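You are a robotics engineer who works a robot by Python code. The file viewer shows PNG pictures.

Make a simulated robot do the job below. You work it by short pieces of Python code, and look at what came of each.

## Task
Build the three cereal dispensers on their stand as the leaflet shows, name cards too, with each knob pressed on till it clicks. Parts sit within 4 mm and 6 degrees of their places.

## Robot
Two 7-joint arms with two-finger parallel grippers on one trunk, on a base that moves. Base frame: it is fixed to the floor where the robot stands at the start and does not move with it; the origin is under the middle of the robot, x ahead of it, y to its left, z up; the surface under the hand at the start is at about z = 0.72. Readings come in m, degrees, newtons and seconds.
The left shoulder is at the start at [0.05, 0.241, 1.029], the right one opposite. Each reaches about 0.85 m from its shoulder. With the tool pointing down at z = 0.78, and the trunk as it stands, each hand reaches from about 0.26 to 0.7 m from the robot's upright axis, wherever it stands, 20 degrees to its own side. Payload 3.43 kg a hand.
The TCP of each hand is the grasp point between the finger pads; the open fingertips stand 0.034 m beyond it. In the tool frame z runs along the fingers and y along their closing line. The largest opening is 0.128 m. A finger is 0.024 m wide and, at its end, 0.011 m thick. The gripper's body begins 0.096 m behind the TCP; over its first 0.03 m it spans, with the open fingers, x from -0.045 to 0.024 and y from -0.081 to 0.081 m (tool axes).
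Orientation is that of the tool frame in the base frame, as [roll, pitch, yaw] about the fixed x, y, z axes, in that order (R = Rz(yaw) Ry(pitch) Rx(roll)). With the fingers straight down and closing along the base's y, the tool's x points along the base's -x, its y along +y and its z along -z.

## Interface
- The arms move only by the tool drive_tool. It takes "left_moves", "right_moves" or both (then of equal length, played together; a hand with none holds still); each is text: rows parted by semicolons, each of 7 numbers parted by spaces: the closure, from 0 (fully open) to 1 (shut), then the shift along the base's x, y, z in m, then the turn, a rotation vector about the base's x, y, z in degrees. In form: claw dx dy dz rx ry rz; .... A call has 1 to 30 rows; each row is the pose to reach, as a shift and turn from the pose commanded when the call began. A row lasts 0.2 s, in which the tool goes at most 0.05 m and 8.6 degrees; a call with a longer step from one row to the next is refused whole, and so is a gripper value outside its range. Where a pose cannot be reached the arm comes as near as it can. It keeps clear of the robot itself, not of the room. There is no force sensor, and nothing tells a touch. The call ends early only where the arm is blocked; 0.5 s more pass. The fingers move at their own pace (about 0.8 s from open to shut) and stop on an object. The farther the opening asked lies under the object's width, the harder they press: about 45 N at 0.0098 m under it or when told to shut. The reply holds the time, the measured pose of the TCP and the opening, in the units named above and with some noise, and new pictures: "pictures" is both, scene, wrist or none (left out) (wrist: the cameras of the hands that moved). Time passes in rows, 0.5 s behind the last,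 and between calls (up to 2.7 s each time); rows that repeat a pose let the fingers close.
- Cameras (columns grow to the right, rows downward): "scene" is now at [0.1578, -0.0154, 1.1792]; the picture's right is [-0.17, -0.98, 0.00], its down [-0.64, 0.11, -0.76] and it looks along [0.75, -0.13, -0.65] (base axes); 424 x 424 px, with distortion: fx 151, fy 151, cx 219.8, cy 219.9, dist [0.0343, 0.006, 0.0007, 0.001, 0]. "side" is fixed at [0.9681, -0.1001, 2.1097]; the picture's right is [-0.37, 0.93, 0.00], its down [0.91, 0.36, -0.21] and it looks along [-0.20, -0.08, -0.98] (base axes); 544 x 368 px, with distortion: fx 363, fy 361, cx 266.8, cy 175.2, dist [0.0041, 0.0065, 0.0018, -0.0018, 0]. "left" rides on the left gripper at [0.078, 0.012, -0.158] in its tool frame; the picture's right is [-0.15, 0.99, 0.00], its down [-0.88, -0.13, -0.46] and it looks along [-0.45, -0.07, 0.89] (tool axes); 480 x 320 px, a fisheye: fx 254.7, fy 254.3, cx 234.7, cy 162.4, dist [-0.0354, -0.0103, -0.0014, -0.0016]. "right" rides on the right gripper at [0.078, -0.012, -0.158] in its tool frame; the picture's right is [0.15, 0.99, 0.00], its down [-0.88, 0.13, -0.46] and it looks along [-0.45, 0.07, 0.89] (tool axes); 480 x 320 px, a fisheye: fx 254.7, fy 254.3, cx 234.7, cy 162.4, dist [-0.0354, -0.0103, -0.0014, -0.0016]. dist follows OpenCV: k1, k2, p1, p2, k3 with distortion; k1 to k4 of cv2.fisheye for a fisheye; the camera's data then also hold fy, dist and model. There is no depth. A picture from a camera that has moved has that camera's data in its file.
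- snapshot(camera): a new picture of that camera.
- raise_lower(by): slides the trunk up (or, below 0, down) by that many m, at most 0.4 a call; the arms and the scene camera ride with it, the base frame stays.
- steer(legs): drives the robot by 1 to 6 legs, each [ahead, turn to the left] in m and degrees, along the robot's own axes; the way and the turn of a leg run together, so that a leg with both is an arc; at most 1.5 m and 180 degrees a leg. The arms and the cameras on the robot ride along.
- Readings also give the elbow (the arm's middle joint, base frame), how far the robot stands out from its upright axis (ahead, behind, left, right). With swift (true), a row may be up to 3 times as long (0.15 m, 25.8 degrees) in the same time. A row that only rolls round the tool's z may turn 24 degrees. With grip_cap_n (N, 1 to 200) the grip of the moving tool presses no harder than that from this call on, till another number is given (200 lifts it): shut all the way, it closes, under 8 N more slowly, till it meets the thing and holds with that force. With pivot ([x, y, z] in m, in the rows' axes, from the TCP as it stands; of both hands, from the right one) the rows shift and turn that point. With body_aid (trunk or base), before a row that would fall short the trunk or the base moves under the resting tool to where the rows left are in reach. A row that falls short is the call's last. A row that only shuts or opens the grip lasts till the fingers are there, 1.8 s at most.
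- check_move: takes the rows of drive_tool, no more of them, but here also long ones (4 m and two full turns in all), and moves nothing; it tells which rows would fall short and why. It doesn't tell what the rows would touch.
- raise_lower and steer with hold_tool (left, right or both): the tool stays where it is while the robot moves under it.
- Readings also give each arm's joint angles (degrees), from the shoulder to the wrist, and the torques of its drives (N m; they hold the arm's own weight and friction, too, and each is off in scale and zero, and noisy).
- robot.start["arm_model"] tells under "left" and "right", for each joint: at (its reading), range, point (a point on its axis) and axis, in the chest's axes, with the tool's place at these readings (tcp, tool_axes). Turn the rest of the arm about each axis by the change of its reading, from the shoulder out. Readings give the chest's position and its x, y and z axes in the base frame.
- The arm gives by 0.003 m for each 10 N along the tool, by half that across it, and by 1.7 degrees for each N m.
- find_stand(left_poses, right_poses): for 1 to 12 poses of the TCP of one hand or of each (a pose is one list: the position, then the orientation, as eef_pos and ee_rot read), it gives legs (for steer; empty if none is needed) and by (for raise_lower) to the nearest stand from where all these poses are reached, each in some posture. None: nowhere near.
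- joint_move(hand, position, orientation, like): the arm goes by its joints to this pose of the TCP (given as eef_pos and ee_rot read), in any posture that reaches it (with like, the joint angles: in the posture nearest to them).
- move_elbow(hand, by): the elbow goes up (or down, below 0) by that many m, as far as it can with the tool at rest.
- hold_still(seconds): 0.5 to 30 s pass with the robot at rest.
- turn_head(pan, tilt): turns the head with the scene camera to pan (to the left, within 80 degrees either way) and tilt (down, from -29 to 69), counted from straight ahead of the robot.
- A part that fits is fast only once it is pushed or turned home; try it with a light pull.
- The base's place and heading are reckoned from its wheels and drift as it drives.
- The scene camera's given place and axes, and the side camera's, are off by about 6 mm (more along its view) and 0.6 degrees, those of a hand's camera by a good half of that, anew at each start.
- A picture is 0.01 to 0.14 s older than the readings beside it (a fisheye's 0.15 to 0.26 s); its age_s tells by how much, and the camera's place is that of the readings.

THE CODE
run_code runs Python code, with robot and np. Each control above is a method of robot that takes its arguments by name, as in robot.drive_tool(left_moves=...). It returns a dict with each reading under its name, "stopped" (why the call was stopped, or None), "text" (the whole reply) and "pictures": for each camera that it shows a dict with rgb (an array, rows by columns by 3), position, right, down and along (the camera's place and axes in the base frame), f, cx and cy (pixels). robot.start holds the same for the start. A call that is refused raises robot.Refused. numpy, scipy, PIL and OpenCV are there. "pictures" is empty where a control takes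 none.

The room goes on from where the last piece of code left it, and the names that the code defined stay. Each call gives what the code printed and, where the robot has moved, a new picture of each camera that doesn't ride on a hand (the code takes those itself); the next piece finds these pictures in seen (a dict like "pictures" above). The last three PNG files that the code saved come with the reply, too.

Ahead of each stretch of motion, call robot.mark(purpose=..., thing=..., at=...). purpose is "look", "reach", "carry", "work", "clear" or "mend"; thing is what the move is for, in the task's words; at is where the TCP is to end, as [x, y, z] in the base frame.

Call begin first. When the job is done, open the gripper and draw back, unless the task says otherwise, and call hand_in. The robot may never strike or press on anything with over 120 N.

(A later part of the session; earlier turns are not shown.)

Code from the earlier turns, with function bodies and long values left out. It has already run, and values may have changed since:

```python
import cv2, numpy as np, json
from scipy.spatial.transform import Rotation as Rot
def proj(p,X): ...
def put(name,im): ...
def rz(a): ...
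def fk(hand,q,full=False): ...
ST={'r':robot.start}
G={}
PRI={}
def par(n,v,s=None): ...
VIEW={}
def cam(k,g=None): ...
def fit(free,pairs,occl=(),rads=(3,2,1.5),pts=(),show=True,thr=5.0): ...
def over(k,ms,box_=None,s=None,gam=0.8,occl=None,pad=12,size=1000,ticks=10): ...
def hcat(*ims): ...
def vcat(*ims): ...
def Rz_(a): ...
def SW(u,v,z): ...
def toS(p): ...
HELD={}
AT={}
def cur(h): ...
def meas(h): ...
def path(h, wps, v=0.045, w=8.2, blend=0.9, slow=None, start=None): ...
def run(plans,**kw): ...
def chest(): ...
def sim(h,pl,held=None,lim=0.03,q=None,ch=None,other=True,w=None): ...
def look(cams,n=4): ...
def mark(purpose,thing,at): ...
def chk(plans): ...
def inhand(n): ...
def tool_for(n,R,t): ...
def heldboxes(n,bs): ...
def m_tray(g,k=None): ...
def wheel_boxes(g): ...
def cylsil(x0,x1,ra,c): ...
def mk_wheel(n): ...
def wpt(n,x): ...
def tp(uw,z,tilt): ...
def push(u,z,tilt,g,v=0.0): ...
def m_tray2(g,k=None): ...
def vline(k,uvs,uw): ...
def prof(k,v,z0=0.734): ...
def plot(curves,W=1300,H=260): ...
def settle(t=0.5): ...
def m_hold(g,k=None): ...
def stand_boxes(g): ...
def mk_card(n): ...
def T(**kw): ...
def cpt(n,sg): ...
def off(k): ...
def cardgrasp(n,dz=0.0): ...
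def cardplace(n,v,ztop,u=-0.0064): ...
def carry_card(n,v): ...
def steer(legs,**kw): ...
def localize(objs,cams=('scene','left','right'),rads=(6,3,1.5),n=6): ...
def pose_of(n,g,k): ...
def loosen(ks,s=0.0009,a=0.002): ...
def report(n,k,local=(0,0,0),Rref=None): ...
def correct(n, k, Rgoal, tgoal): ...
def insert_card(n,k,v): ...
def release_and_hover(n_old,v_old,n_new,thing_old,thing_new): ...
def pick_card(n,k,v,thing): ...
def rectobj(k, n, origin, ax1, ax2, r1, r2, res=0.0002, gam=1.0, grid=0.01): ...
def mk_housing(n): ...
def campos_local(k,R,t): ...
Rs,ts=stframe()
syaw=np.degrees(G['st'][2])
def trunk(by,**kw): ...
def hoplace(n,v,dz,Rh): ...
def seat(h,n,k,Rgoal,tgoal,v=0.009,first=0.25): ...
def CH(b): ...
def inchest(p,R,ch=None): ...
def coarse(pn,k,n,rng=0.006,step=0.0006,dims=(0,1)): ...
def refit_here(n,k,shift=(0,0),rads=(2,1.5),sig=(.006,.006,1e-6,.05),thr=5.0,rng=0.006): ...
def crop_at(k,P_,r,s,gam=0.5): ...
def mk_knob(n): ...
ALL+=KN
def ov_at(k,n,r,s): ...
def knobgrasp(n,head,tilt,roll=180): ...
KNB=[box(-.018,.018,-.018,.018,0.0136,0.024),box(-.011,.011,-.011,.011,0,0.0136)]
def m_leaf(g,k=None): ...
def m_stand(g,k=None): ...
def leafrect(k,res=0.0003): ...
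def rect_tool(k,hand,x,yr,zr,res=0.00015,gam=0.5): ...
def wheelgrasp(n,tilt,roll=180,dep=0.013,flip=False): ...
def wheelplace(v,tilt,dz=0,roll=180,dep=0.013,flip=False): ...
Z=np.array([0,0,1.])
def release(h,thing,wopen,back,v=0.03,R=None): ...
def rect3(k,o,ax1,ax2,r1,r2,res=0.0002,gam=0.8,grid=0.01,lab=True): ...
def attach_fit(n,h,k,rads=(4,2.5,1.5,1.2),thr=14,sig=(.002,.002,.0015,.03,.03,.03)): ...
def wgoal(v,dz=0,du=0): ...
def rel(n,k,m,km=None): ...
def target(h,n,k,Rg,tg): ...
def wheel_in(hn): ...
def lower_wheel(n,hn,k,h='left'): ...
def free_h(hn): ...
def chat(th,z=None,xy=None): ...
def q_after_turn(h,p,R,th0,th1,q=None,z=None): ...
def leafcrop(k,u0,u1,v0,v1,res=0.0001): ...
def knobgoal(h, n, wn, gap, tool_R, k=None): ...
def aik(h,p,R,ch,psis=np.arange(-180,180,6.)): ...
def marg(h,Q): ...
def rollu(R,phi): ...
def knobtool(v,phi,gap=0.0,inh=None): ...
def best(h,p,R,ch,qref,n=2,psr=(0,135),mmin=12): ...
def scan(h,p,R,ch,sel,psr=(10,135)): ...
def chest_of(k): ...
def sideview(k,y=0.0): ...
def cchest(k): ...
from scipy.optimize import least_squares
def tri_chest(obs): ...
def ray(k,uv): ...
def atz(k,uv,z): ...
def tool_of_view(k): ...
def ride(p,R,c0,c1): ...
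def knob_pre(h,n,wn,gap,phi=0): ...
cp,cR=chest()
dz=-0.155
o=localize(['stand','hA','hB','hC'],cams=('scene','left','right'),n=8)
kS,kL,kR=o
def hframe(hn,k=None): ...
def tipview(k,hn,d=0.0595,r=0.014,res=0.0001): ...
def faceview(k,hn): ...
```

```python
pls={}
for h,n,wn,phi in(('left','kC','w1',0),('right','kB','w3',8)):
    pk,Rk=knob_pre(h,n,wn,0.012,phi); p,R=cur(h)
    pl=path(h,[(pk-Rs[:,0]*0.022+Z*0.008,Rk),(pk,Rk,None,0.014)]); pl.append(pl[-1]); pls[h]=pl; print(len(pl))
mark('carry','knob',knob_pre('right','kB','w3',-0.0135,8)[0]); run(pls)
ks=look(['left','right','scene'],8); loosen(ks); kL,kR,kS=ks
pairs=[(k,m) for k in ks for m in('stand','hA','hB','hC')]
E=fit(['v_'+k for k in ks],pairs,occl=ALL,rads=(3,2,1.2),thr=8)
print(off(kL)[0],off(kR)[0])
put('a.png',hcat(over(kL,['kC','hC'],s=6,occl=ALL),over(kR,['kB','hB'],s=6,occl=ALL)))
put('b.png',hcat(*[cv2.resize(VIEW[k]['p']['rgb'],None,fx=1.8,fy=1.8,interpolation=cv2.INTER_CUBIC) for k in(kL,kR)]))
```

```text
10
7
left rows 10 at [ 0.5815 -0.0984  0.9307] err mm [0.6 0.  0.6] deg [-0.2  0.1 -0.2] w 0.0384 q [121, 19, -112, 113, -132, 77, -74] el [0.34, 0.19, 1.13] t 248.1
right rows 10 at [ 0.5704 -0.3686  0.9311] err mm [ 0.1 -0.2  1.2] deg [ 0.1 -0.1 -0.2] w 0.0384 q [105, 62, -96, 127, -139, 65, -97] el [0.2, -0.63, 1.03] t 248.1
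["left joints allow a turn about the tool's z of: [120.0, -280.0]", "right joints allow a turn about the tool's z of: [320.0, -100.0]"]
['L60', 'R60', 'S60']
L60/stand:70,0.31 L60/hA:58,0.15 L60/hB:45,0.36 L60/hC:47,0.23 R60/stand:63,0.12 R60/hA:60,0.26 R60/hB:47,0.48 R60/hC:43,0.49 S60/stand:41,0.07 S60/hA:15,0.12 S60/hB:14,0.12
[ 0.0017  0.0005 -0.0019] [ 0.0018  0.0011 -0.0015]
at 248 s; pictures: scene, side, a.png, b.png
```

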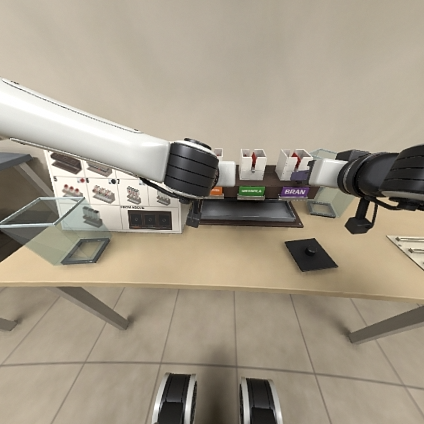

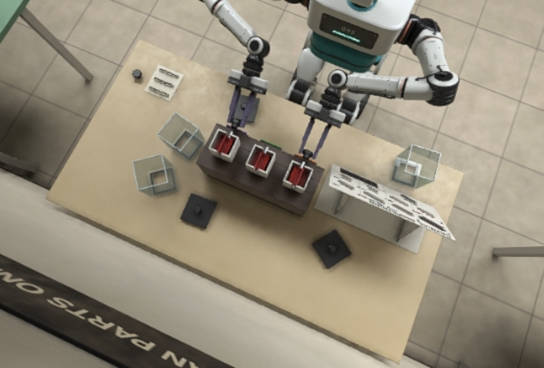

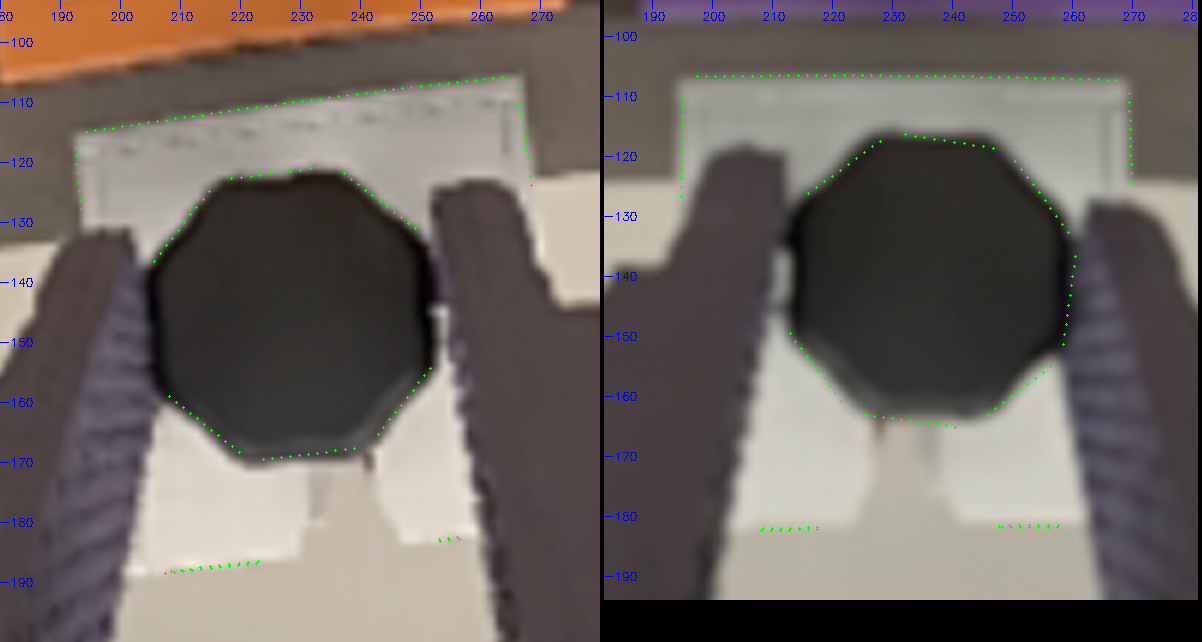

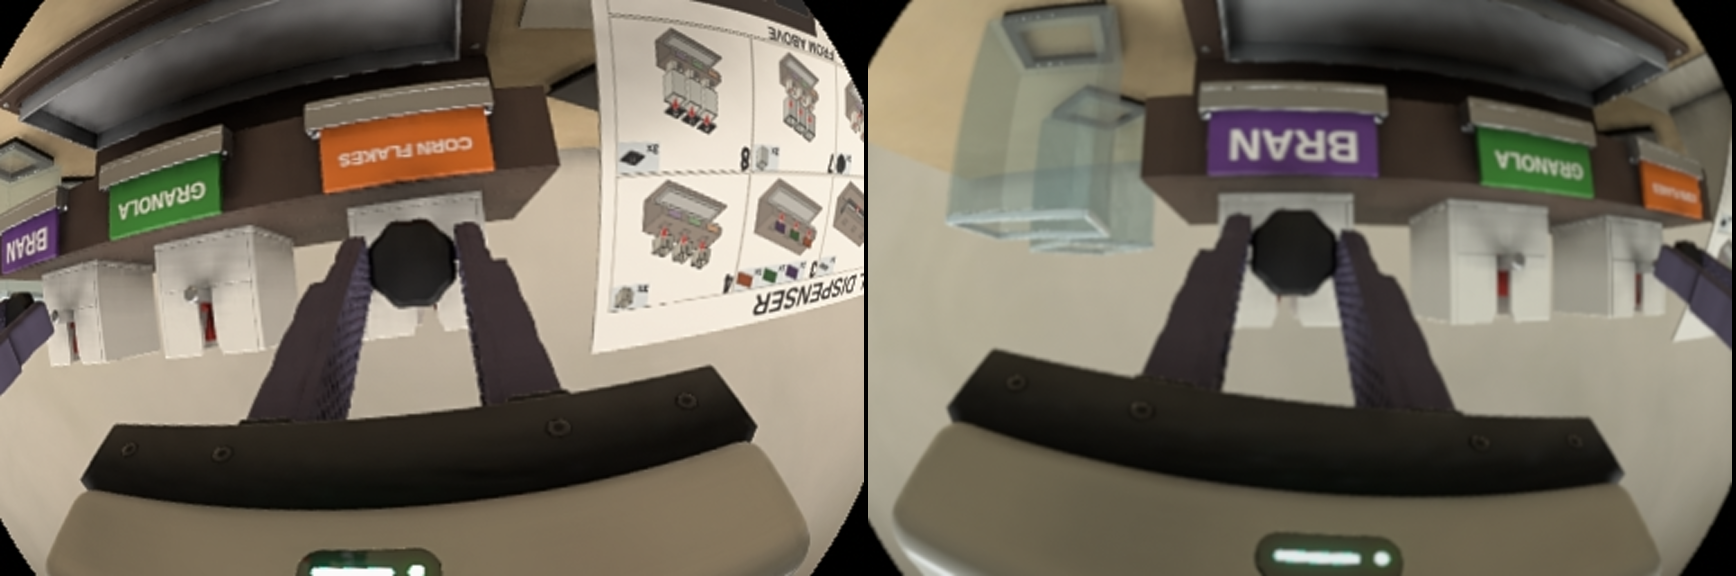

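```python
def knob_align(h,n,hn,k,show=True):
    pn=HELD[n][1]; PRI[pn]=(G[pn].copy(),np.array([.0015,.0008,.0008,.002,.002,.15]))
    PRI['v_'+k]=(G['v_'+k].copy(),np.array([.001,.001,.001,.001,.001,.002]))
    E=fit([pn,'v_'+k],[(k,n),(k,hn)],occl=ALL,rads=(1.5,1.2),thr=8,show=show)
    Rk,tk=pose_of(n,G,k); R_,t_=hframe(hn); d=R_.T@(tk-t_)
    print(n,'stem end rel. housing centre (u,v,z) mm',(d*1000).round(1),'axis',(R_.T@-Rk[:,2]).round(3))
    a=rect3(k,t_-R_[:,0]*0.0378,-R_[:,1],Z,(-.046,.046),(-.046,.046),0.00016,gam=1.0,grid=0.01)
    b=rect3(k,tk+Rk[:,2]*0.022,-R_[:,1],Z,(-.025,.025),(-.025,.025),0.000087,gam=0.6,grid=0.005)
    for rr in(0.0192,): cv2.circle(b,(b.shape[1]//2,b.shape[0]//2),int(rr/0.000087),(255,255,0),1)
    return hcat(a,b),d
PRI[HELD['kB'][1]]=(G[HELD['kB'][1]].copy(),np.ones(6))
a,dR_=knob_align('right','kB','hB',kR); b,dL_=knob_align('left','kC','hC',kL)
put('a.png',vcat(a,b))
put('b.png',hcat(ov_at(kL,'kB',25,12),ov_at(kR,'kC',25,12)))
```

```text
in22_kB [ 0.001   0.0008 -0.0007  0.0002 -0.     -0.1135] sd [0.0003 0.0003 0.0006 0.002  0.002  0.0268]
R60/kB:35,0.17 R60/hB:46,0.22
kB stem end rel. housing centre (u,v,z) mm [-75.2   0.2   1.4] axis [0.999 0.05  0.006]
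in38_kC [-0.0024  0.     -0.0016 -0.      0.0003  0.0329] sd [0.0003 0.0003 0.0006 0.002  0.002  0.0297]
L60/kC:35,0.41 L60/hC:47,0.22
kC stem end rel. housing centre (u,v,z) mm [-75.   -1.    2.5] axis [ 1.    -0.004 -0.001]
at 248 s; pictures: a.png, b.png
```

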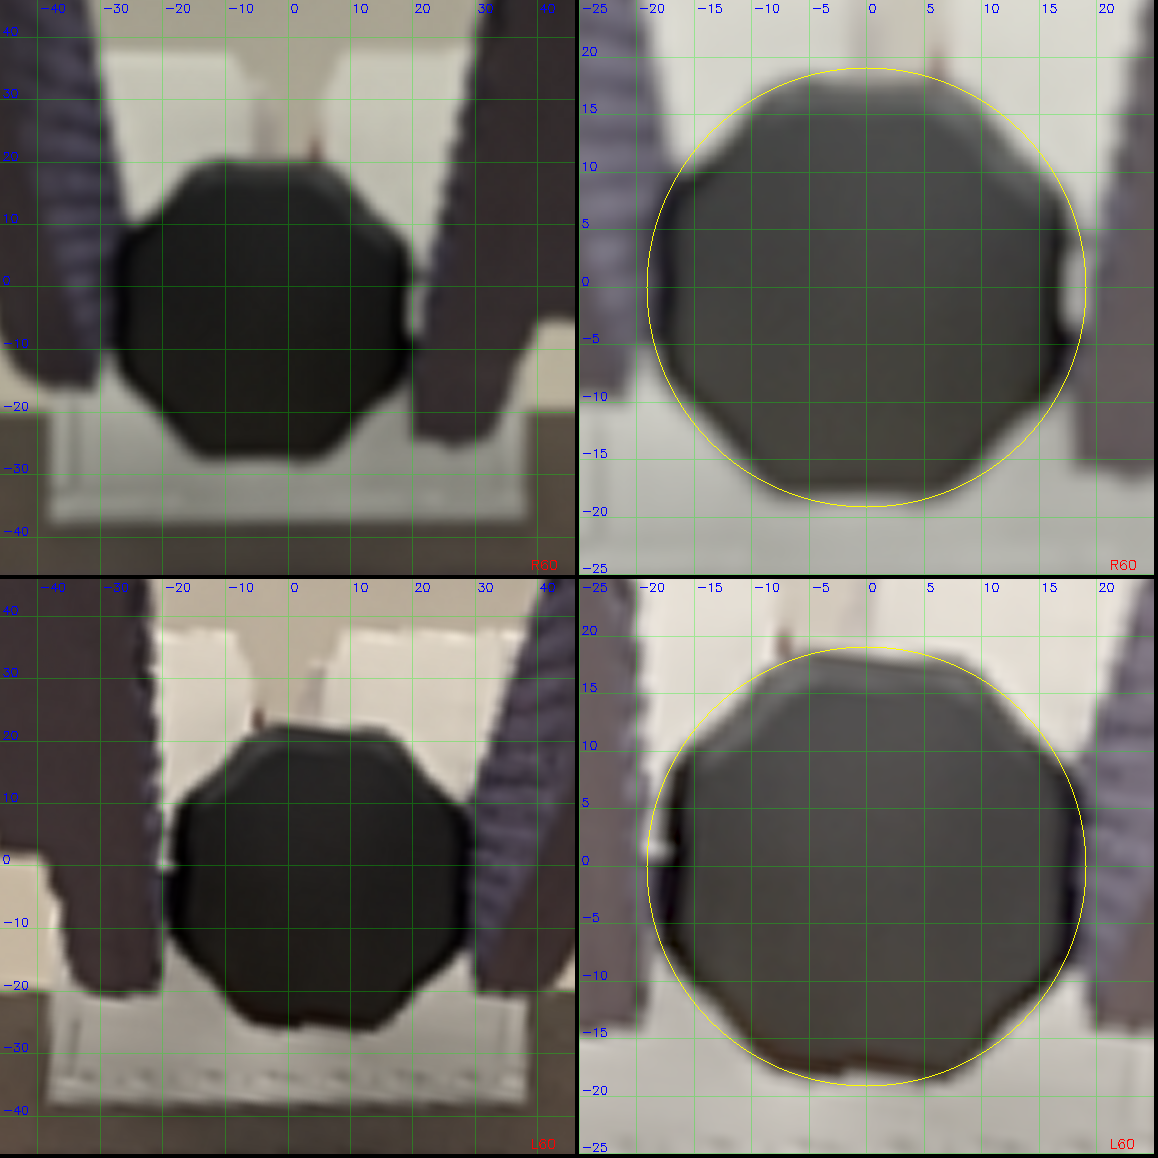

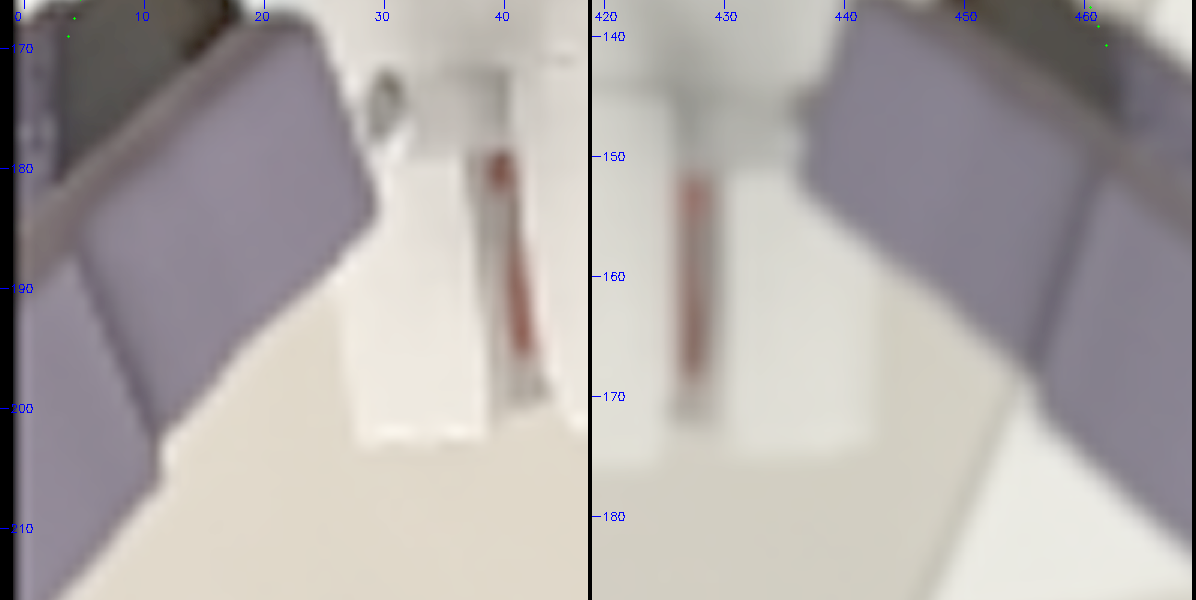

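```python
RK0=np.array([[np.cos(np.radians(27.5)),0,np.sin(np.radians(27.5))],[0,-1,0],[np.sin(np.radians(27.5)),0,-np.cos(np.radians(27.5))]])
def knob_circle(k,n):
    # centre of the knob's outline in the tool frame, on the plane of its cap (8-fold shape)
    h=HELD[n][0]; p,R=tool_of_view(k); Rk,tk=inhand(n); a=RK0[:,2]; c=R@(tk+a*0.0225)+p; e1=R@RK0[:,0]; e2=R@RK0[:,1]
    ang=np.radians(np.arange(0,360,3.)); rr=np.arange(0.0135,0.0225,0.0001)
    P_=c+(np.cos(ang)[:,None,None]*e1+np.sin(ang)[:,None,None]*e2)*rr[None,:,None]
    uv=proj(cam(k),P_.reshape(-1,3)).reshape(len(ang),len(rr),2).astype(np.float32)
    I=cv2.remap(VIEW[k]['img'].mean(2),uv[...,0],uv[...,1],cv2.INTER_CUBIC); A=[];r_=[]
    for i in range(len(ang)):
        lo=np.median(I[i,:15]); hi=np.median(I[i,-12:])
        if hi-lo<45 or abs(np.sin(ang[i]))>0.85: continue
        j=np.argmax(I[i]>lo+0.55*(hi-lo)); A.append(ang[i]); r_.append(rr[j])
    A=np.array(A); r_=np.array(r_); M=np.stack([np.ones_like(A),np.cos(A),np.sin(A),np.cos(8*A),np.sin(8*A)],1)
    x=np.linalg.lstsq(M,r_,rcond=None)[0]; print(n,'n',len(A),'r %.1f off %.2f %.2f'%tuple(x[:3]*1000),'rms %.2f'%(1000*np.std(M@x-r_)))
    return x,np.arctan2(x[4],x[3])/8+np.pi/8
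def reset_knob(n,t0):
    h,pn,_,_=HELD[n]; HELD[n]=(h,pn,RK0.copy(),np.array(t0)); par(pn,np.zeros(6),1e-6*np.ones(6))
def centre_knob(n,k):
    for it in range(2):
        x,sp=knob_circle(k,n); h,pn,R0_,t0=HELD[n]
        HELD[n]=(h,pn,RK0@Rz_(sp),t0+RK0[:,0]*x[1]+RK0[:,1]*x[2])
    for kk in VIEW:
        if n in VIEW[kk].get('held',{}): VIEW[kk]['held'][n]=HELD[n]
    print(n,'in hand',HELD[n][3].round(4))
reset_knob('kB',[-0.0087,0,0.0411]); reset_knob('kC',[-0.0084,0,0.0412])
centre_knob('kB',kR); centre_knob('kC',kL)
def knob_rel(n,hn,k,fitv=True):
    if fitv:
        PRI['v_'+k]=(G['v_'+k].copy(),np.array([.001,.001,.001,.001,.001,.002]))
        E=fit(['v_'+k],[(k,hn)],occl=ALL,rads=(1.5,1.2),thr=8,show=False)
    Rk,tk=pose_of(n,G,k); R_,t_=hframe(hn); d=R_.T@(tk-t_)
    print(n,'stem end rel. housing centre (u,v,z) mm',(d*1000).round(1),'axis',(R_.T@-Rk[:,2]).round(3)); return d
dR_=knob_rel('kB','hB',kR); dL_=knob_rel('kC','hC',kL)
put('a.png',hcat(over(kL,['kC','hC'],s=6,occl=ALL),over(kR,['kB','hB'],s=6,occl=ALL)))
```

```text
kB n 78 r 19.0 off 0.82 0.07 rms 0.15
kB n 78 r 18.9 off 0.02 0.06 rms 0.10
kB in hand [-0.008  -0.0001  0.0415]
kC n 78 r 19.2 off -0.50 -0.04 rms 0.13
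kC n 78 r 19.2 off -0.02 -0.04 rms 0.16
kC in hand [-0.0089  0.0001  0.041 ]
kB stem end rel. housing centre (u,v,z) mm [-74.7  -0.6   1. ] axis [ 1.    -0.002  0.001]
kC stem end rel. housing centre (u,v,z) mm [-73.9  -0.9   2.4] axis [1.    0.013 0.004]
at 248 s; pictures: a.png
```

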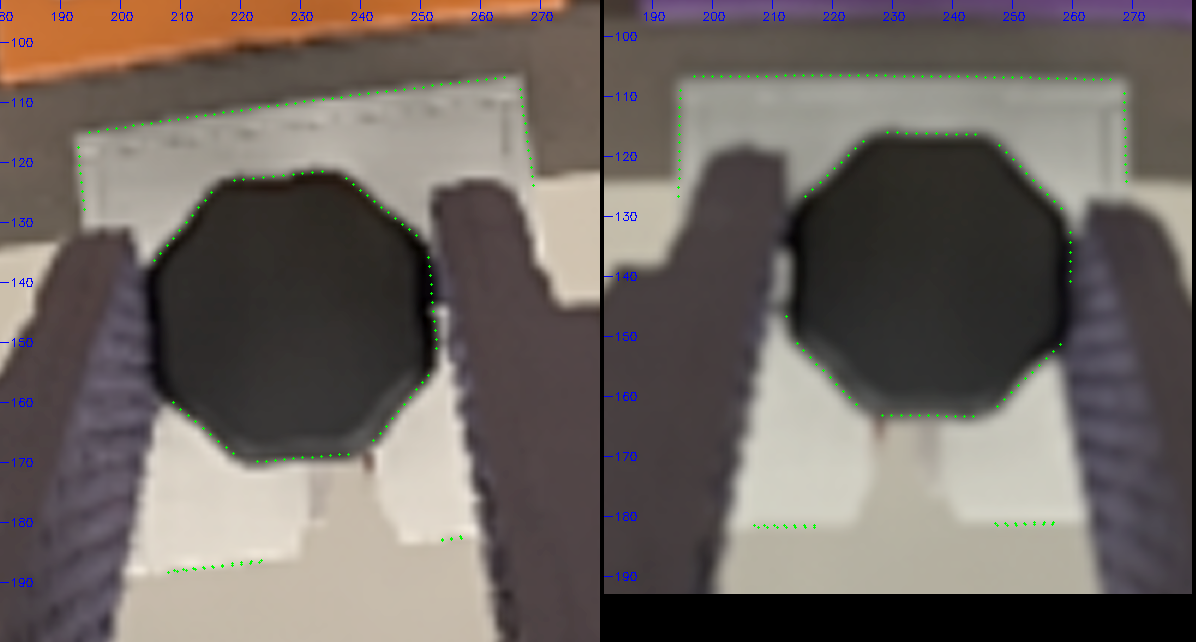

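```python
def knob_move(h,n,hn,d,goal,v=0.006,purpose='work',at=None,extra=1,**kw):
    R_,t_=hframe(hn); p0,R0=cur(h); dp=R_@(np.array(goal)-d)
    pl=path(h,[(p0+dp,R0,None,v)],blend=0.5); pl+= [pl[-1]]*extra
    mark(purpose,'knob',p0+dp if at is None else at); return run({h:pl},**kw)
knob_move('right','kB','hB',dR_,[-0.0615,-0.0003,0.0004],v=0.007,purpose='carry',grip_cap_n=40)
ks=look(['right','left'],8); loosen(ks); kR,kL=ks
E=fit(['v_'+k for k in ks],[(k,m) for k in ks for m in('stand','hA','hB','hC')],occl=ALL,rads=(3,2,1.2),thr=8,show=False)
centre_knob('kB',kR); dR_=knob_rel('kB','hB',kR); print(ST['r']['right_joint torques'])
put('a.png',hcat(over(kR,['kB','hB'],s=6,occl=ALL),crop_at(kL,hframe('hB')[1]-Rs[:,0]*0.03,40,7,0.8)))
```

```text
right rows 5 at [ 0.5824 -0.3703  0.9304] err mm [-1.  -1.7  1.2] deg [ 0.1 -0.1 -0.2] w 0.0383 q [105, 61, -96, 124, -139, 64, -98] el [0.21, -0.63, 1.03] t 249.3
["right joints allow a turn about the tool's z of: [320.0, -100.0]"]
['R61', 'L61']
kB n 78 r 19.0 off 0.05 -0.02 rms 0.09
kB n 78 r 19.0 off -0.00 0.03 rms 0.09
kB in hand [-0.0079 -0.0001  0.0415]
kB stem end rel. housing centre (u,v,z) mm [-60.1  -0.3   0.4] axis [ 1.    -0.003  0.   ]
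[10.52, -1.94, 4.94, -0.62, -0.9, -0.15, 0.02]
at 249 s; pictures: scene, side, a.png
```

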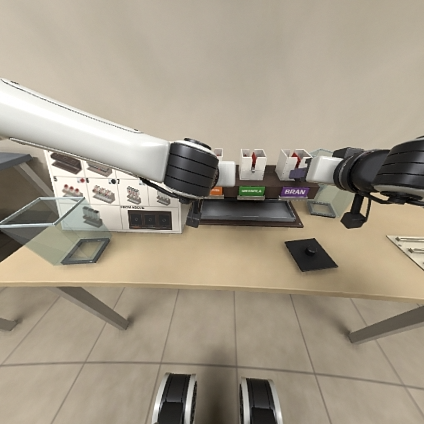

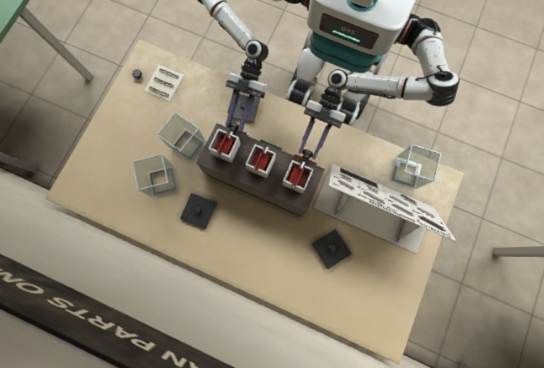

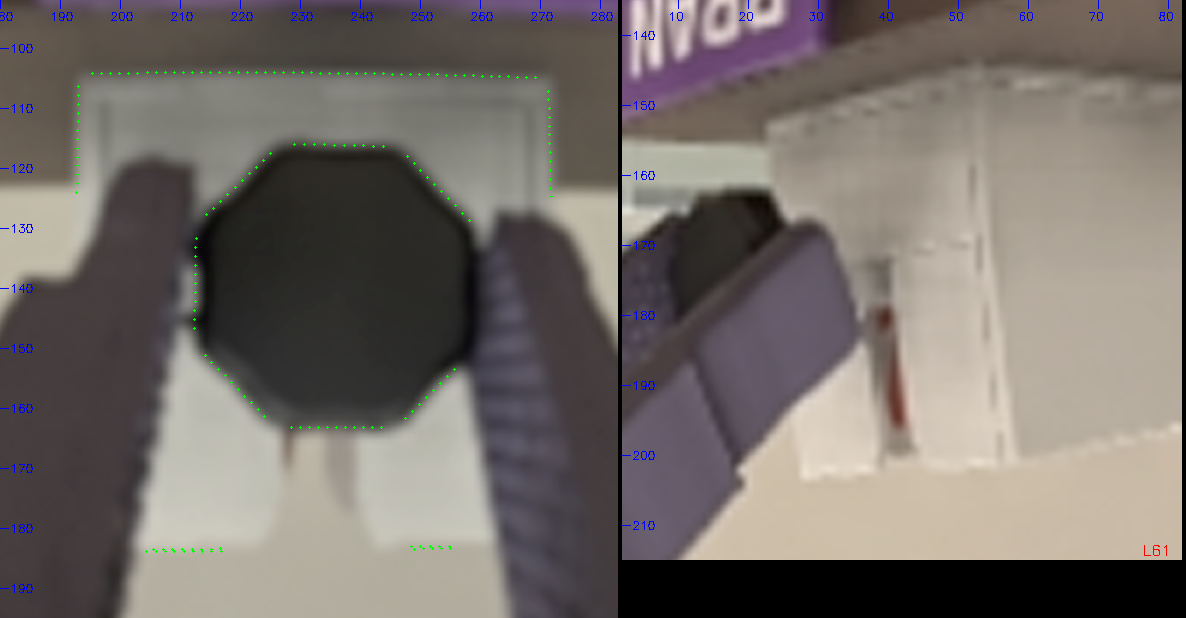

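```python
def hous_state(hn,ks,show=True):
    # free 6-dof pose of a housing in these views, against its rest pose
    R0_,t0_=pose_of(hn,G,None); pn='tmp_'+hn; base=G[AT[hn]]
    par(pn,list(base[:4])+[0,0],[.004,.002,.002,.02,.02,.05])
    old={k:VIEW[k]['at'][hn] for k in ks}
    for k in ks: VIEW[k]['at'][hn]=pn
    others=[m for m in('stand','hA','hB','hC','cO','cG','cP') if m!=hn]
    E=fit([pn]+['v_'+k for k in ks],[(k,m) for k in ks for m in ['stand','hA','hB','hC']],occl=ALL,rads=(4,2.5,1.5,1.2),thr=8,show=False)
    R1,t1=pose_of(hn,G,ks[0]); c0=t0_+Z*0.067; c1=t1+R1[:,2]*0.067
    print(hn,'moved (u,v,z) mm at axle height',(Rs.T@(c1-c0)*1000).round(1),'rot deg',np.degrees(Rs.T@Rot.from_matrix(R1@R0_.T).as_rotvec()).round(1))
    return R1,c1
print('before:'); hous_state('hB',[kR,kL]); print('knob',(Rs.T@(pose_of('kB',G,kR)[1]-hframe('hB')[1])*1000).round(1))
pgoal=cur('right')[0]+Rs[:,0]*0.018
knob_move('right','kB','hB',np.zeros(3),[0.011,0,0],v=0.004,at=pgoal)
ks=look(['right','left','scene'],8); loosen(ks); kR,kL,kS=ks
R1,c1=hous_state('hB',ks); print('knob',(Rs.T@(pose_of('kB',G,kR)[1]-hframe('hB')[1])*1000).round(1)); knob_circle(kR,'kB'); print(ST['r']['right_joint torques'])
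put('a.png',hcat(over(kR,['kB','hB'],s=6,occl=ALL),over(kL,['hB','kB'],s=9,occl=ALL)))
```

```text
before:
hB moved (u,v,z) mm at axle height [ 1.7 -0.5 -1.8] rot deg [-0.4  2.8  0.5]
knob [-59.8  -1.    0.4]
right rows 6 at [ 0.5934 -0.3696  0.9291] err mm [-1.  -0.5 -0.1] deg [ 0.1 -0.1 -0.2] w 0.0383 q [104, 59, -96, 122, -139, 62, -98] el [0.21, -0.62, 1.03] t 250.6
["right joints allow a turn about the tool's z of: [320.0, -100.0]"]
['R62', 'L62', 'S62']
hB moved (u,v,z) mm at axle height [ 1.9 -0.2 -2. ] rot deg [-0.1  3.3  0.4]
knob [-48.7  -0.5  -0.5]
kB n 62 r 19.1 off 0.09 -0.02 rms 0.11
[10.75, -1.3, 5.08, -0.44, -0.9, -0.15, 0.09]
at 251 s; pictures: scene, side, a.png
```

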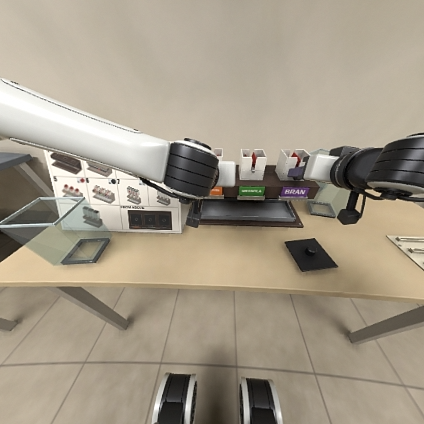

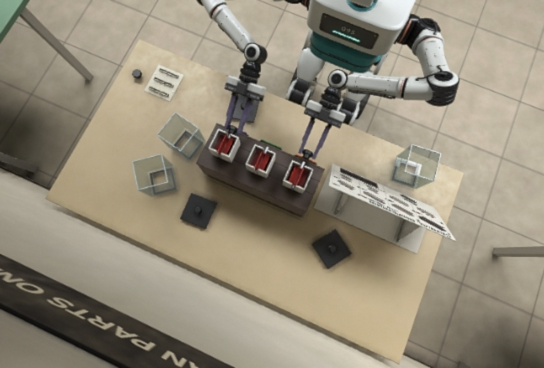

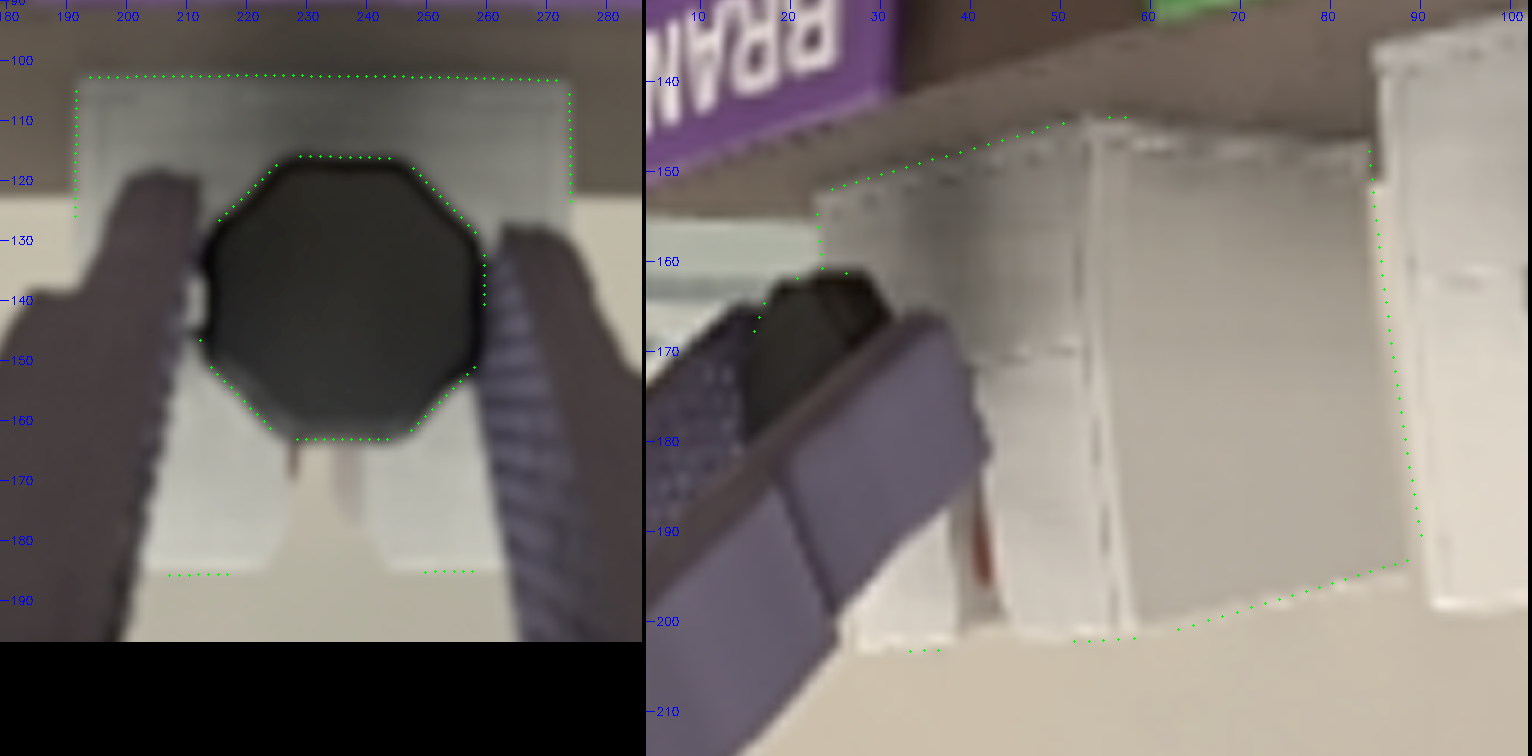

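```python
def track(k1,k2,P_,r=7):
    out=[]
    for X in P_:
        uv=proj(cam(k1),np.array(X)[None])[0]; a=cv2.getRectSubPix(VIEW[k1]['img'].mean(2),(2*r+1,2*r+1),tuple(map(float,uv))); B=VIEW[k2]['img'].mean(2)
        def f(x):
            b=cv2.getRectSubPix(B,(2*r+1,2*r+1),(float(uv[0]+x[0]),float(uv[1]+x[1]))); return ((b-b.mean())/b.std()-(a-a.mean())/a.std()).ravel()
        c=min(((np.sum(f([i,j])**2),i,j) for i in range(-5,6) for j in range(-3,4)))
        s=least_squares(f,[c[1]+0.1,c[2]+0.1],diff_step=None,x_scale=1,method='lm',jac=lambda x:np.stack([(f(x+[.25,0])-f(x-[.25,0]))*2,(f(x+[0,.25])-f(x-[0,.25]))*2],1))
        J=(proj(cam(k1),np.array([X+Rs[:,0]*0.001,X+Z*0.001]))-uv).T
        out.append(np.linalg.solve(J,s.x))
    return np.round(out,1)
def hpts(hn,side):
    R_,t_=hframe(hn); f=lambda u,v,z:t_+R_@np.array([u,v*side,z])
    return [f(-.0378,.0377,-.0376),f(-.0378,.0377,.0378),SW(-0.008,toS(t_)[1]+side*0.04,0.879)]
print('bottom, top, card (du,dz):',track('L61','L62',hpts('hB',1)).tolist())
def force(h,tau0):
    q=np.array(ST['r'][h+'_joint angles']); p,R,pts,axs=fk(h,q,True); J=np.concatenate([np.cross(axs,p-pts),axs],1)
    F=np.linalg.lstsq(J[:,:3],np.array(ST['r'][h+'_joint torques'])-tau0,rcond=None)[0]; return (Rs.T@chest()[1]@F).round(1)
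tau0=np.array(ST['r']['right_joint torques'])
knob_move('right','kB','hB',np.zeros(3),[0.009,0,0],v=0.003,at=pgoal)
ks=look(['right','left'],8); loosen(ks); kR,kL=ks
print('bottom, top, card (du,dz):',track('L61',kL,hpts('hB',1)).tolist(),'F',force('right',tau0))
def knob_abs(n,hn,k):
    E=fit(['v_'+k],[(k,m) for m in('stand','hA','hB','hC') if m!=hn],occl=ALL,rads=(3,2,1.2),thr=8,show=False)
    knob_circle(k,n); print('knob',(Rs.T@(pose_of(n,G,k)[1]-hframe(hn)[1])*1000).round(1),'by readings',(Rs.T@(meas(HELD[n][0])[0]+meas(HELD[n][0])[1]@HELD[n][3]-hframe(hn)[1])*1000).round(1))
knob_abs('kB','hB',kR); print(ST['r']['right_joint torques'])
put('a.png',hcat(over(kR,['kB','hB'],s=6,occl=ALL),crop_at(kL,hframe('hB')[1]-Rs[:,0]*0.02,42,7,0.8)))
```

```text
bottom, top, card (du,dz): [[2.3, -0.4], [-0.1, 0.0], [0.1, -0.0]]
right rows 6 at [ 0.6001 -0.3691  0.9308] err mm [-3.3  0.3  1.6] deg [0.1 0.1 0.1] w 0.0383 q [104, 59, -96, 120, -138, 62, -99] el [0.22, -0.62, 1.03] t 251.9
["right joints allow a turn about the tool's z of: [320.0, -100.0]"]
['R63', 'L63']
bottom, top, card (du,dz): [[2.6, -0.5], [1.7, 0.1], [1.2, -0.8]] F [5.1 0.1 0.5]
kB n 53 r 19.1 off 0.09 0.02 rms 0.13
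knob [-43.4   0.6   0.2] by readings [-41.7   0.6  -0. ]
[11.74, -1.37, 5.12, -1.89, -1.23, -0.29, 0.02]
at 252 s; pictures: scene, side, a.png
```

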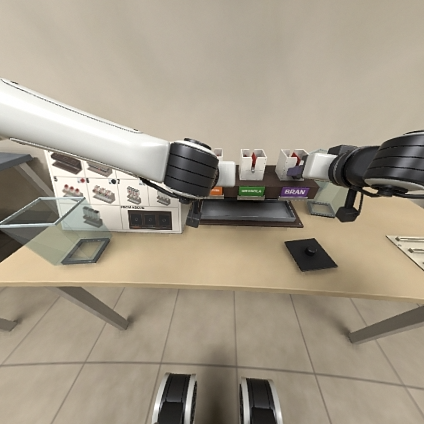

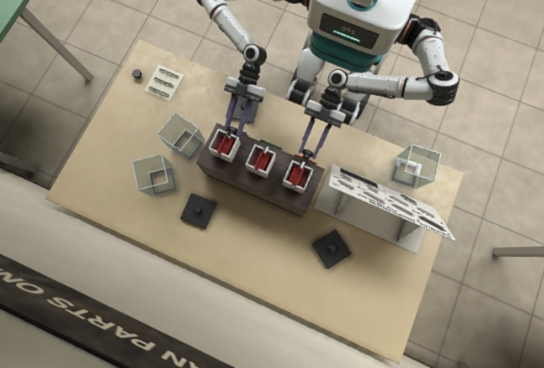

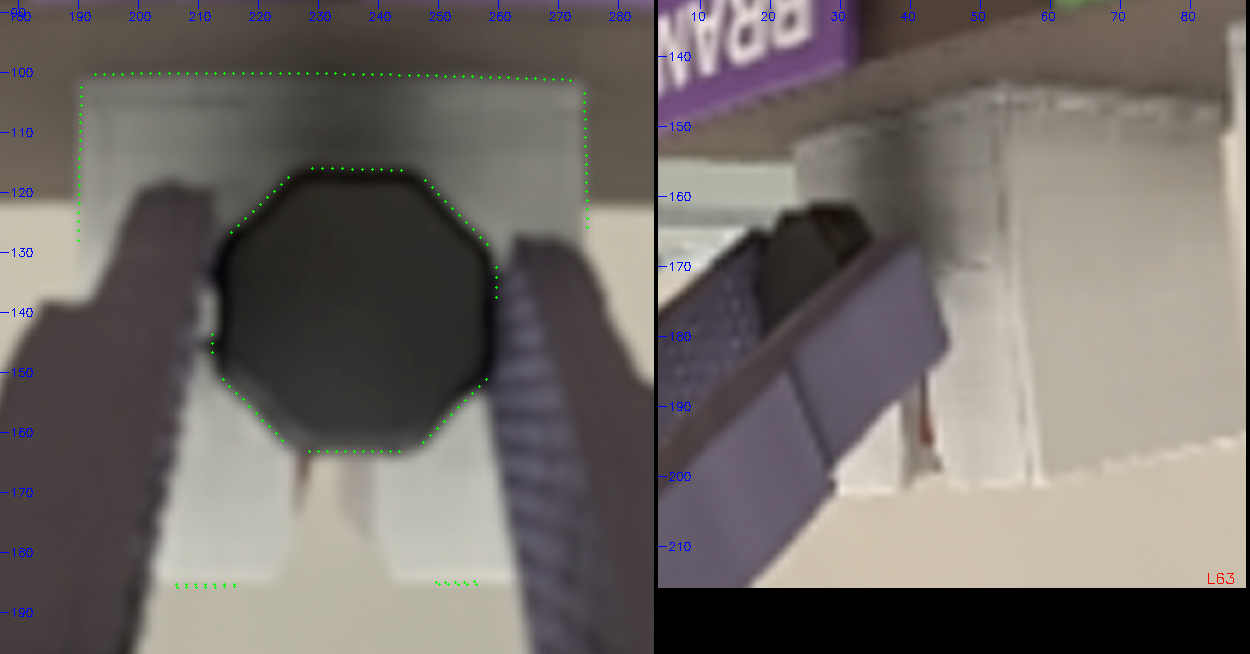

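```python
def rel_h(n,hn,k):
    # knob against the housing's face in the same picture; the housing may shift and tip
    pn='tmp_'+hn; base=G[AT[hn]]; par(pn,list(base[:4])+[0,0],[.004,.002,.002,.005,.005,1e-6]); VIEW[k]['at'][hn]=pn
    E=fit([pn],[(k,hn)],occl=ALL,rads=(2.5,1.5,1.2),thr=8,show=False)
    R1,t1=pose_of(hn,G,k); t0_=pose_of(hn,G,None)[1]
    print('housing moved',(Rs.T@(t1-t0_)*1000).round(1),'knob rel housing',(Rs.T@(pose_of(n,G,k)[1]-t1-Z*0.0666)*1000).round(1))
for k in('R61','R62','R63'): knob_abs('kB','hB',k); rel_h('kB','hB',k)
knob_move('right','kB','hB',np.zeros(3),[0.004,0,-0.0005],v=0.002,at=pgoal)
ks=look(['right','left'],8); loosen(ks); kR,kL=ks
print('bottom, top, card (du,dz):',track('L61',kL,hpts('hB',1)).tolist(),'F',force('right',tau0))
knob_abs('kB','hB',kR); rel_h('kB','hB',kR); print(ST['r']['right_joint torques'],ST['r']['chest position'])
put('a.png',hcat(over(kR,['kB','hB'],s=6,occl=ALL),crop_at(kL,hframe('hB')[1]-Rs[:,0]*0.02,42,7,0.8)))
```

```text
kB n 78 r 19.0 off -0.00 -0.02 rms 0.09
knob [-59.8  -1.    0.4] by readings [-41.7   0.6  -0. ]
housing moved [ 1.  -1.  -0.2] knob rel housing [-60.8   0.    0.5]
kB n 62 r 19.1 off 0.09 -0.02 rms 0.11
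knob [-48.7  -0.5  -0.5] by readings [-41.7   0.6  -0. ]
housing moved [ 1.3 -0.4 -0.2] knob rel housing [-50.   -0.2  -0.4]
kB n 53 r 19.1 off 0.09 0.02 rms 0.13
knob [-43.4   0.6   0.2] by readings [-41.7   0.6  -0. ]
housing moved [ 1.4 -0.2  0. ] knob rel housing [-44.8   0.8   0.2]
right rows 5 at [ 0.6005 -0.368   0.9309] err mm [-6.9  1.5  2.2] deg [0.2 0.3 0.1] w 0.0383 q [104, 58, -96, 120, -138, 62, -99] el [0.22, -0.62, 1.03] t 253.0
["right joints allow a turn about the tool's z of: [320.0, -100.0]"]
['R64', 'L64']
bottom, top, card (du,dz): [[4.6, -0.5], [3.4, 0.5], [1.5, -1.0]] F [18.5  3.7 -3.4]
kB n 52 r 19.1 off 0.09 0.04 rms 0.11
knob [-42.9   0.6   1.4] by readings [-41.4   1.8  -0.1]
housing moved [ 1.3 -0.2  1. ] knob rel housing [-44.2   0.8   0.4]
[10.07, -3.17, 4.61, -3.96, -1.84, -0.65, 0.04] [0.0133, -0.1181, 0.9864]
at 253 s; pictures: scene, side, a.png
```

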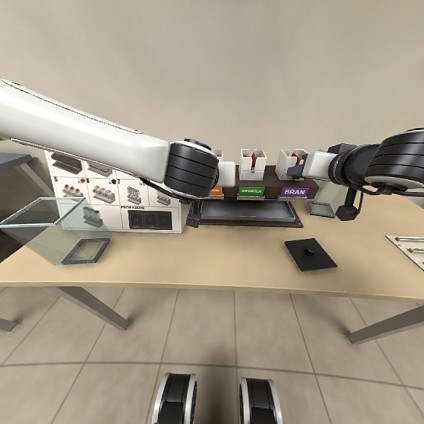

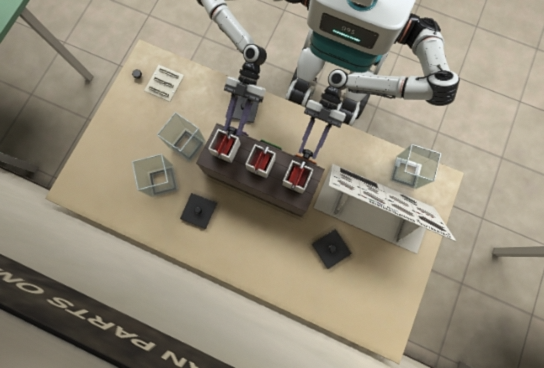

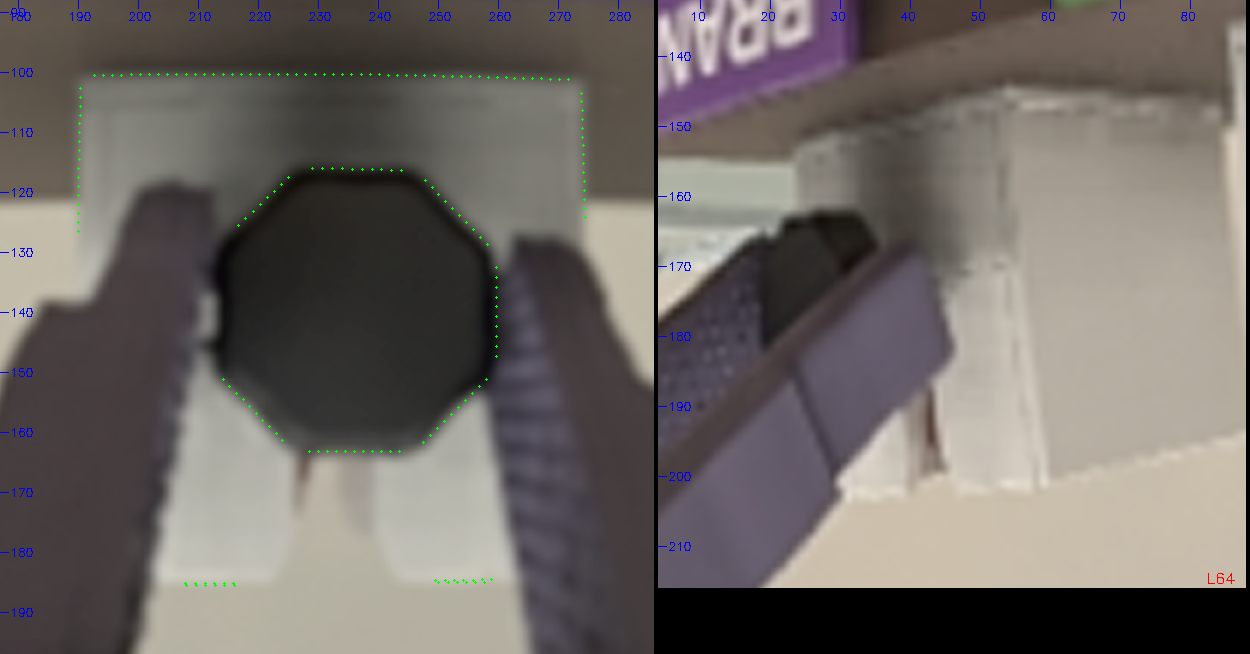

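```python
knob_move('right','kB','hB',np.zeros(3),[-0.0135,0,0.0003],v=0.005,at=cur('right')[0]-Rs[:,0]*0.0135)
ks=look(['right','left','side'],8); loosen(ks[:2]); kR,kL,kD=ks
print('bottom, top, card (du,dz):',track('L61',kL,hpts('hB',1)).tolist(),'F',force('right',tau0))
knob_abs('kB','hB',kR); rel_h('kB','hB',kR); print(ST['r']['right_joint torques'],ST['r']['chest position'])
put('a.png',hcat(over(kR,['kB','hB'],s=6,occl=ALL),crop_at(kL,hframe('hB')[1]-Rs[:,0]*0.02,42,7,0.8)))
put('b.png',hcat(*[rect3(k,hframe('hB')[1]+Z*0.026,Rs[:,0],Rs[:,1],(-.09,.06),(-.05,.05),0.0003) for k in('D56',kD)]))
```

```text
right rows 6 at [ 0.5939 -0.3681  0.9297] err mm [-0.   1.   0.7] deg [ 0.1 -0.3  0.1] w 0.0383 q [104, 59, -96, 122, -139, 63, -98] el [0.21, -0.62, 1.03] t 254.3
["right joints allow a turn about the tool's z of: [320.0, -100.0]"]
['R65', 'L65', 'D65']
bottom, top, card (du,dz): [[-1.8, 0.2], [-1.1, 0.8], [-0.1, 0.2]] F [-0.1 -0.   0.2]
kB n 62 r 19.1 off 0.06 0.03 rms 0.11
knob [-48.9   0.3   0.5] by readings [-47.9   1.5  -0.8]
housing moved [-0.9 -0.3  0. ] knob rel housing [-48.    0.6   0.5]
[11.38, -1.46, 4.77, -0.57, -0.48, -0.07, 0.0] [0.0156, -0.1162, 0.9872]
at 254 s; pictures: scene, side, a.png, b.png
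```

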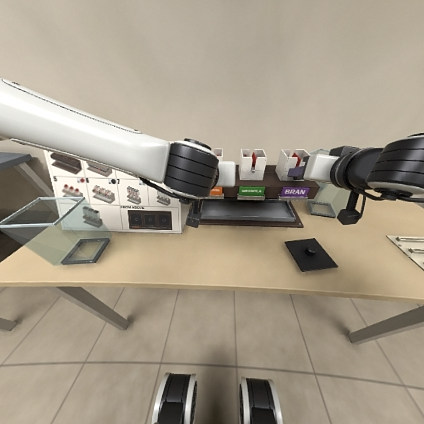

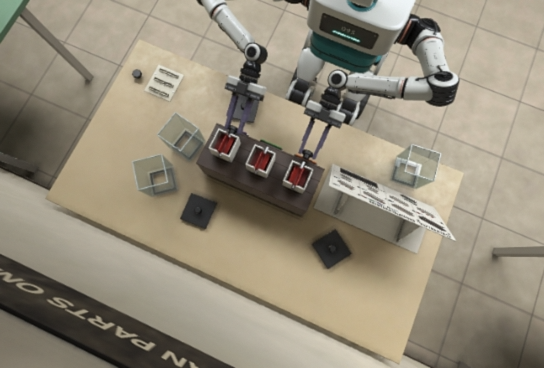

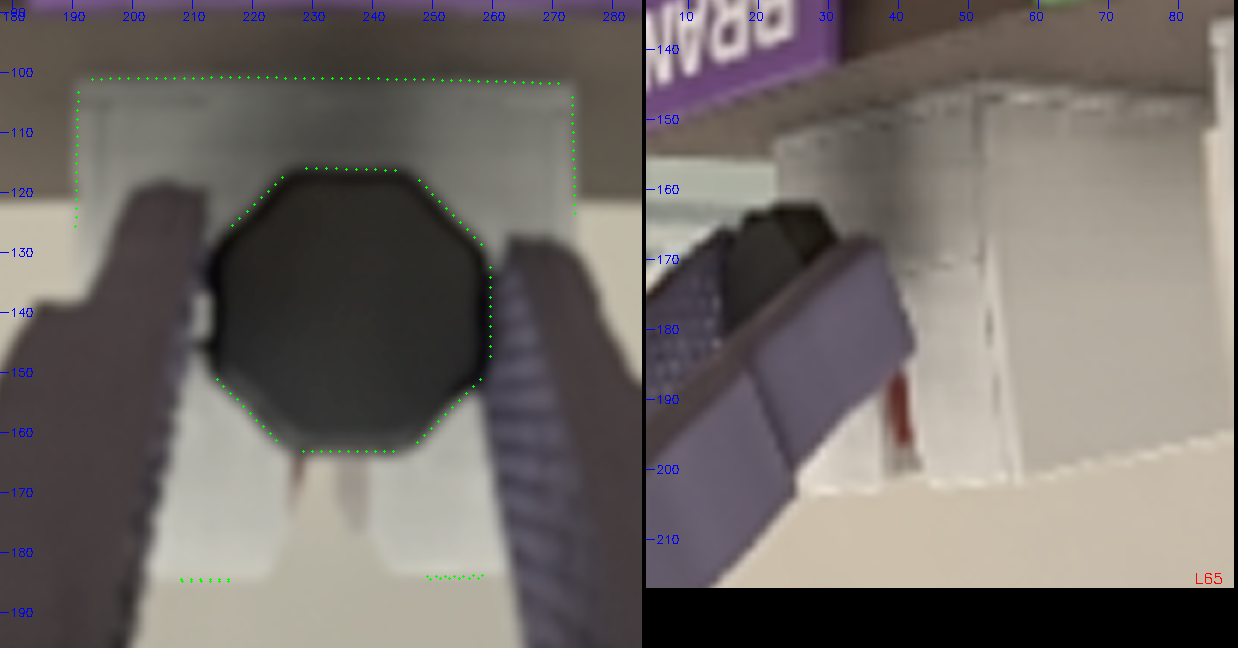

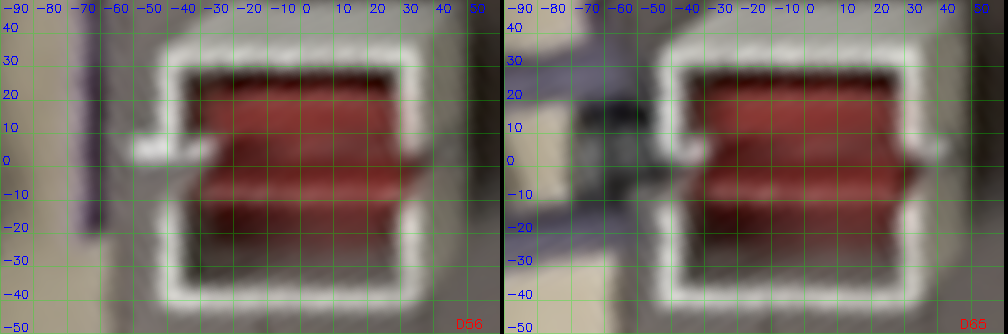

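```python
knob_move('right','kB','hB',np.zeros(3),[-0.003,0,0],v=0.003,at=cur('right')[0]-Rs[:,0]*0.003)
ks=look(['right','left','side'],8); loosen(ks[:2]); kR,kL,kD=ks
print('bottom, top, card (du,dz):',track('L61',kL,hpts('hB',1)).tolist(),'F',force('right',tau0))
knob_abs('kB','hB',kR); rel_h('kB','hB',kR); print(ST['r']['right_joint torques'],ST['r']['chest position'])
put('a.png',hcat(over(kR,['kB','hB'],s=6,occl=ALL),crop_at(kL,hframe('hB')[1]-Rs[:,0]*0.02,42,7,0.8)))
put('b.png',hcat(*[rect3(k,hframe('hB')[1]+Z*0.026,Rs[:,0],Rs[:,1],(-.09,.06),(-.05,.05),0.0003) for k in('D56',kD)]))
```

```text
right rows 4 at [ 0.5894 -0.3688  0.9298] err mm [-1.5  0.1  0.8] deg [ 0.1 -0.1 -0.2] w 0.0383 q [104, 60, -96, 122, -139, 63, -98] el [0.21, -0.62, 1.03] t 255.3
["right joints allow a turn about the tool's z of: [320.0, -100.0]"]
['R66', 'L66', 'D66']
bottom, top, card (du,dz): [[0.3, -0.1], [-1.0, 0.7], [0.0, 0.1]] F [-1.7 -0.9  0.4]
kB n 66 r 19.1 off 0.05 0.01 rms 0.11
knob [-52.1   0.2  -0.3] by readings [-52.4   0.4  -0.9]
housing moved [ 0.1 -0.3 -0.1] knob rel housing [-52.2   0.5  -0.3]
[11.01, -0.86, 4.89, -0.28, -0.88, -0.09, 0.07] [0.0153, -0.1162, 0.9872]
at 255 s; pictures: scene, side, a.png, b.png
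```

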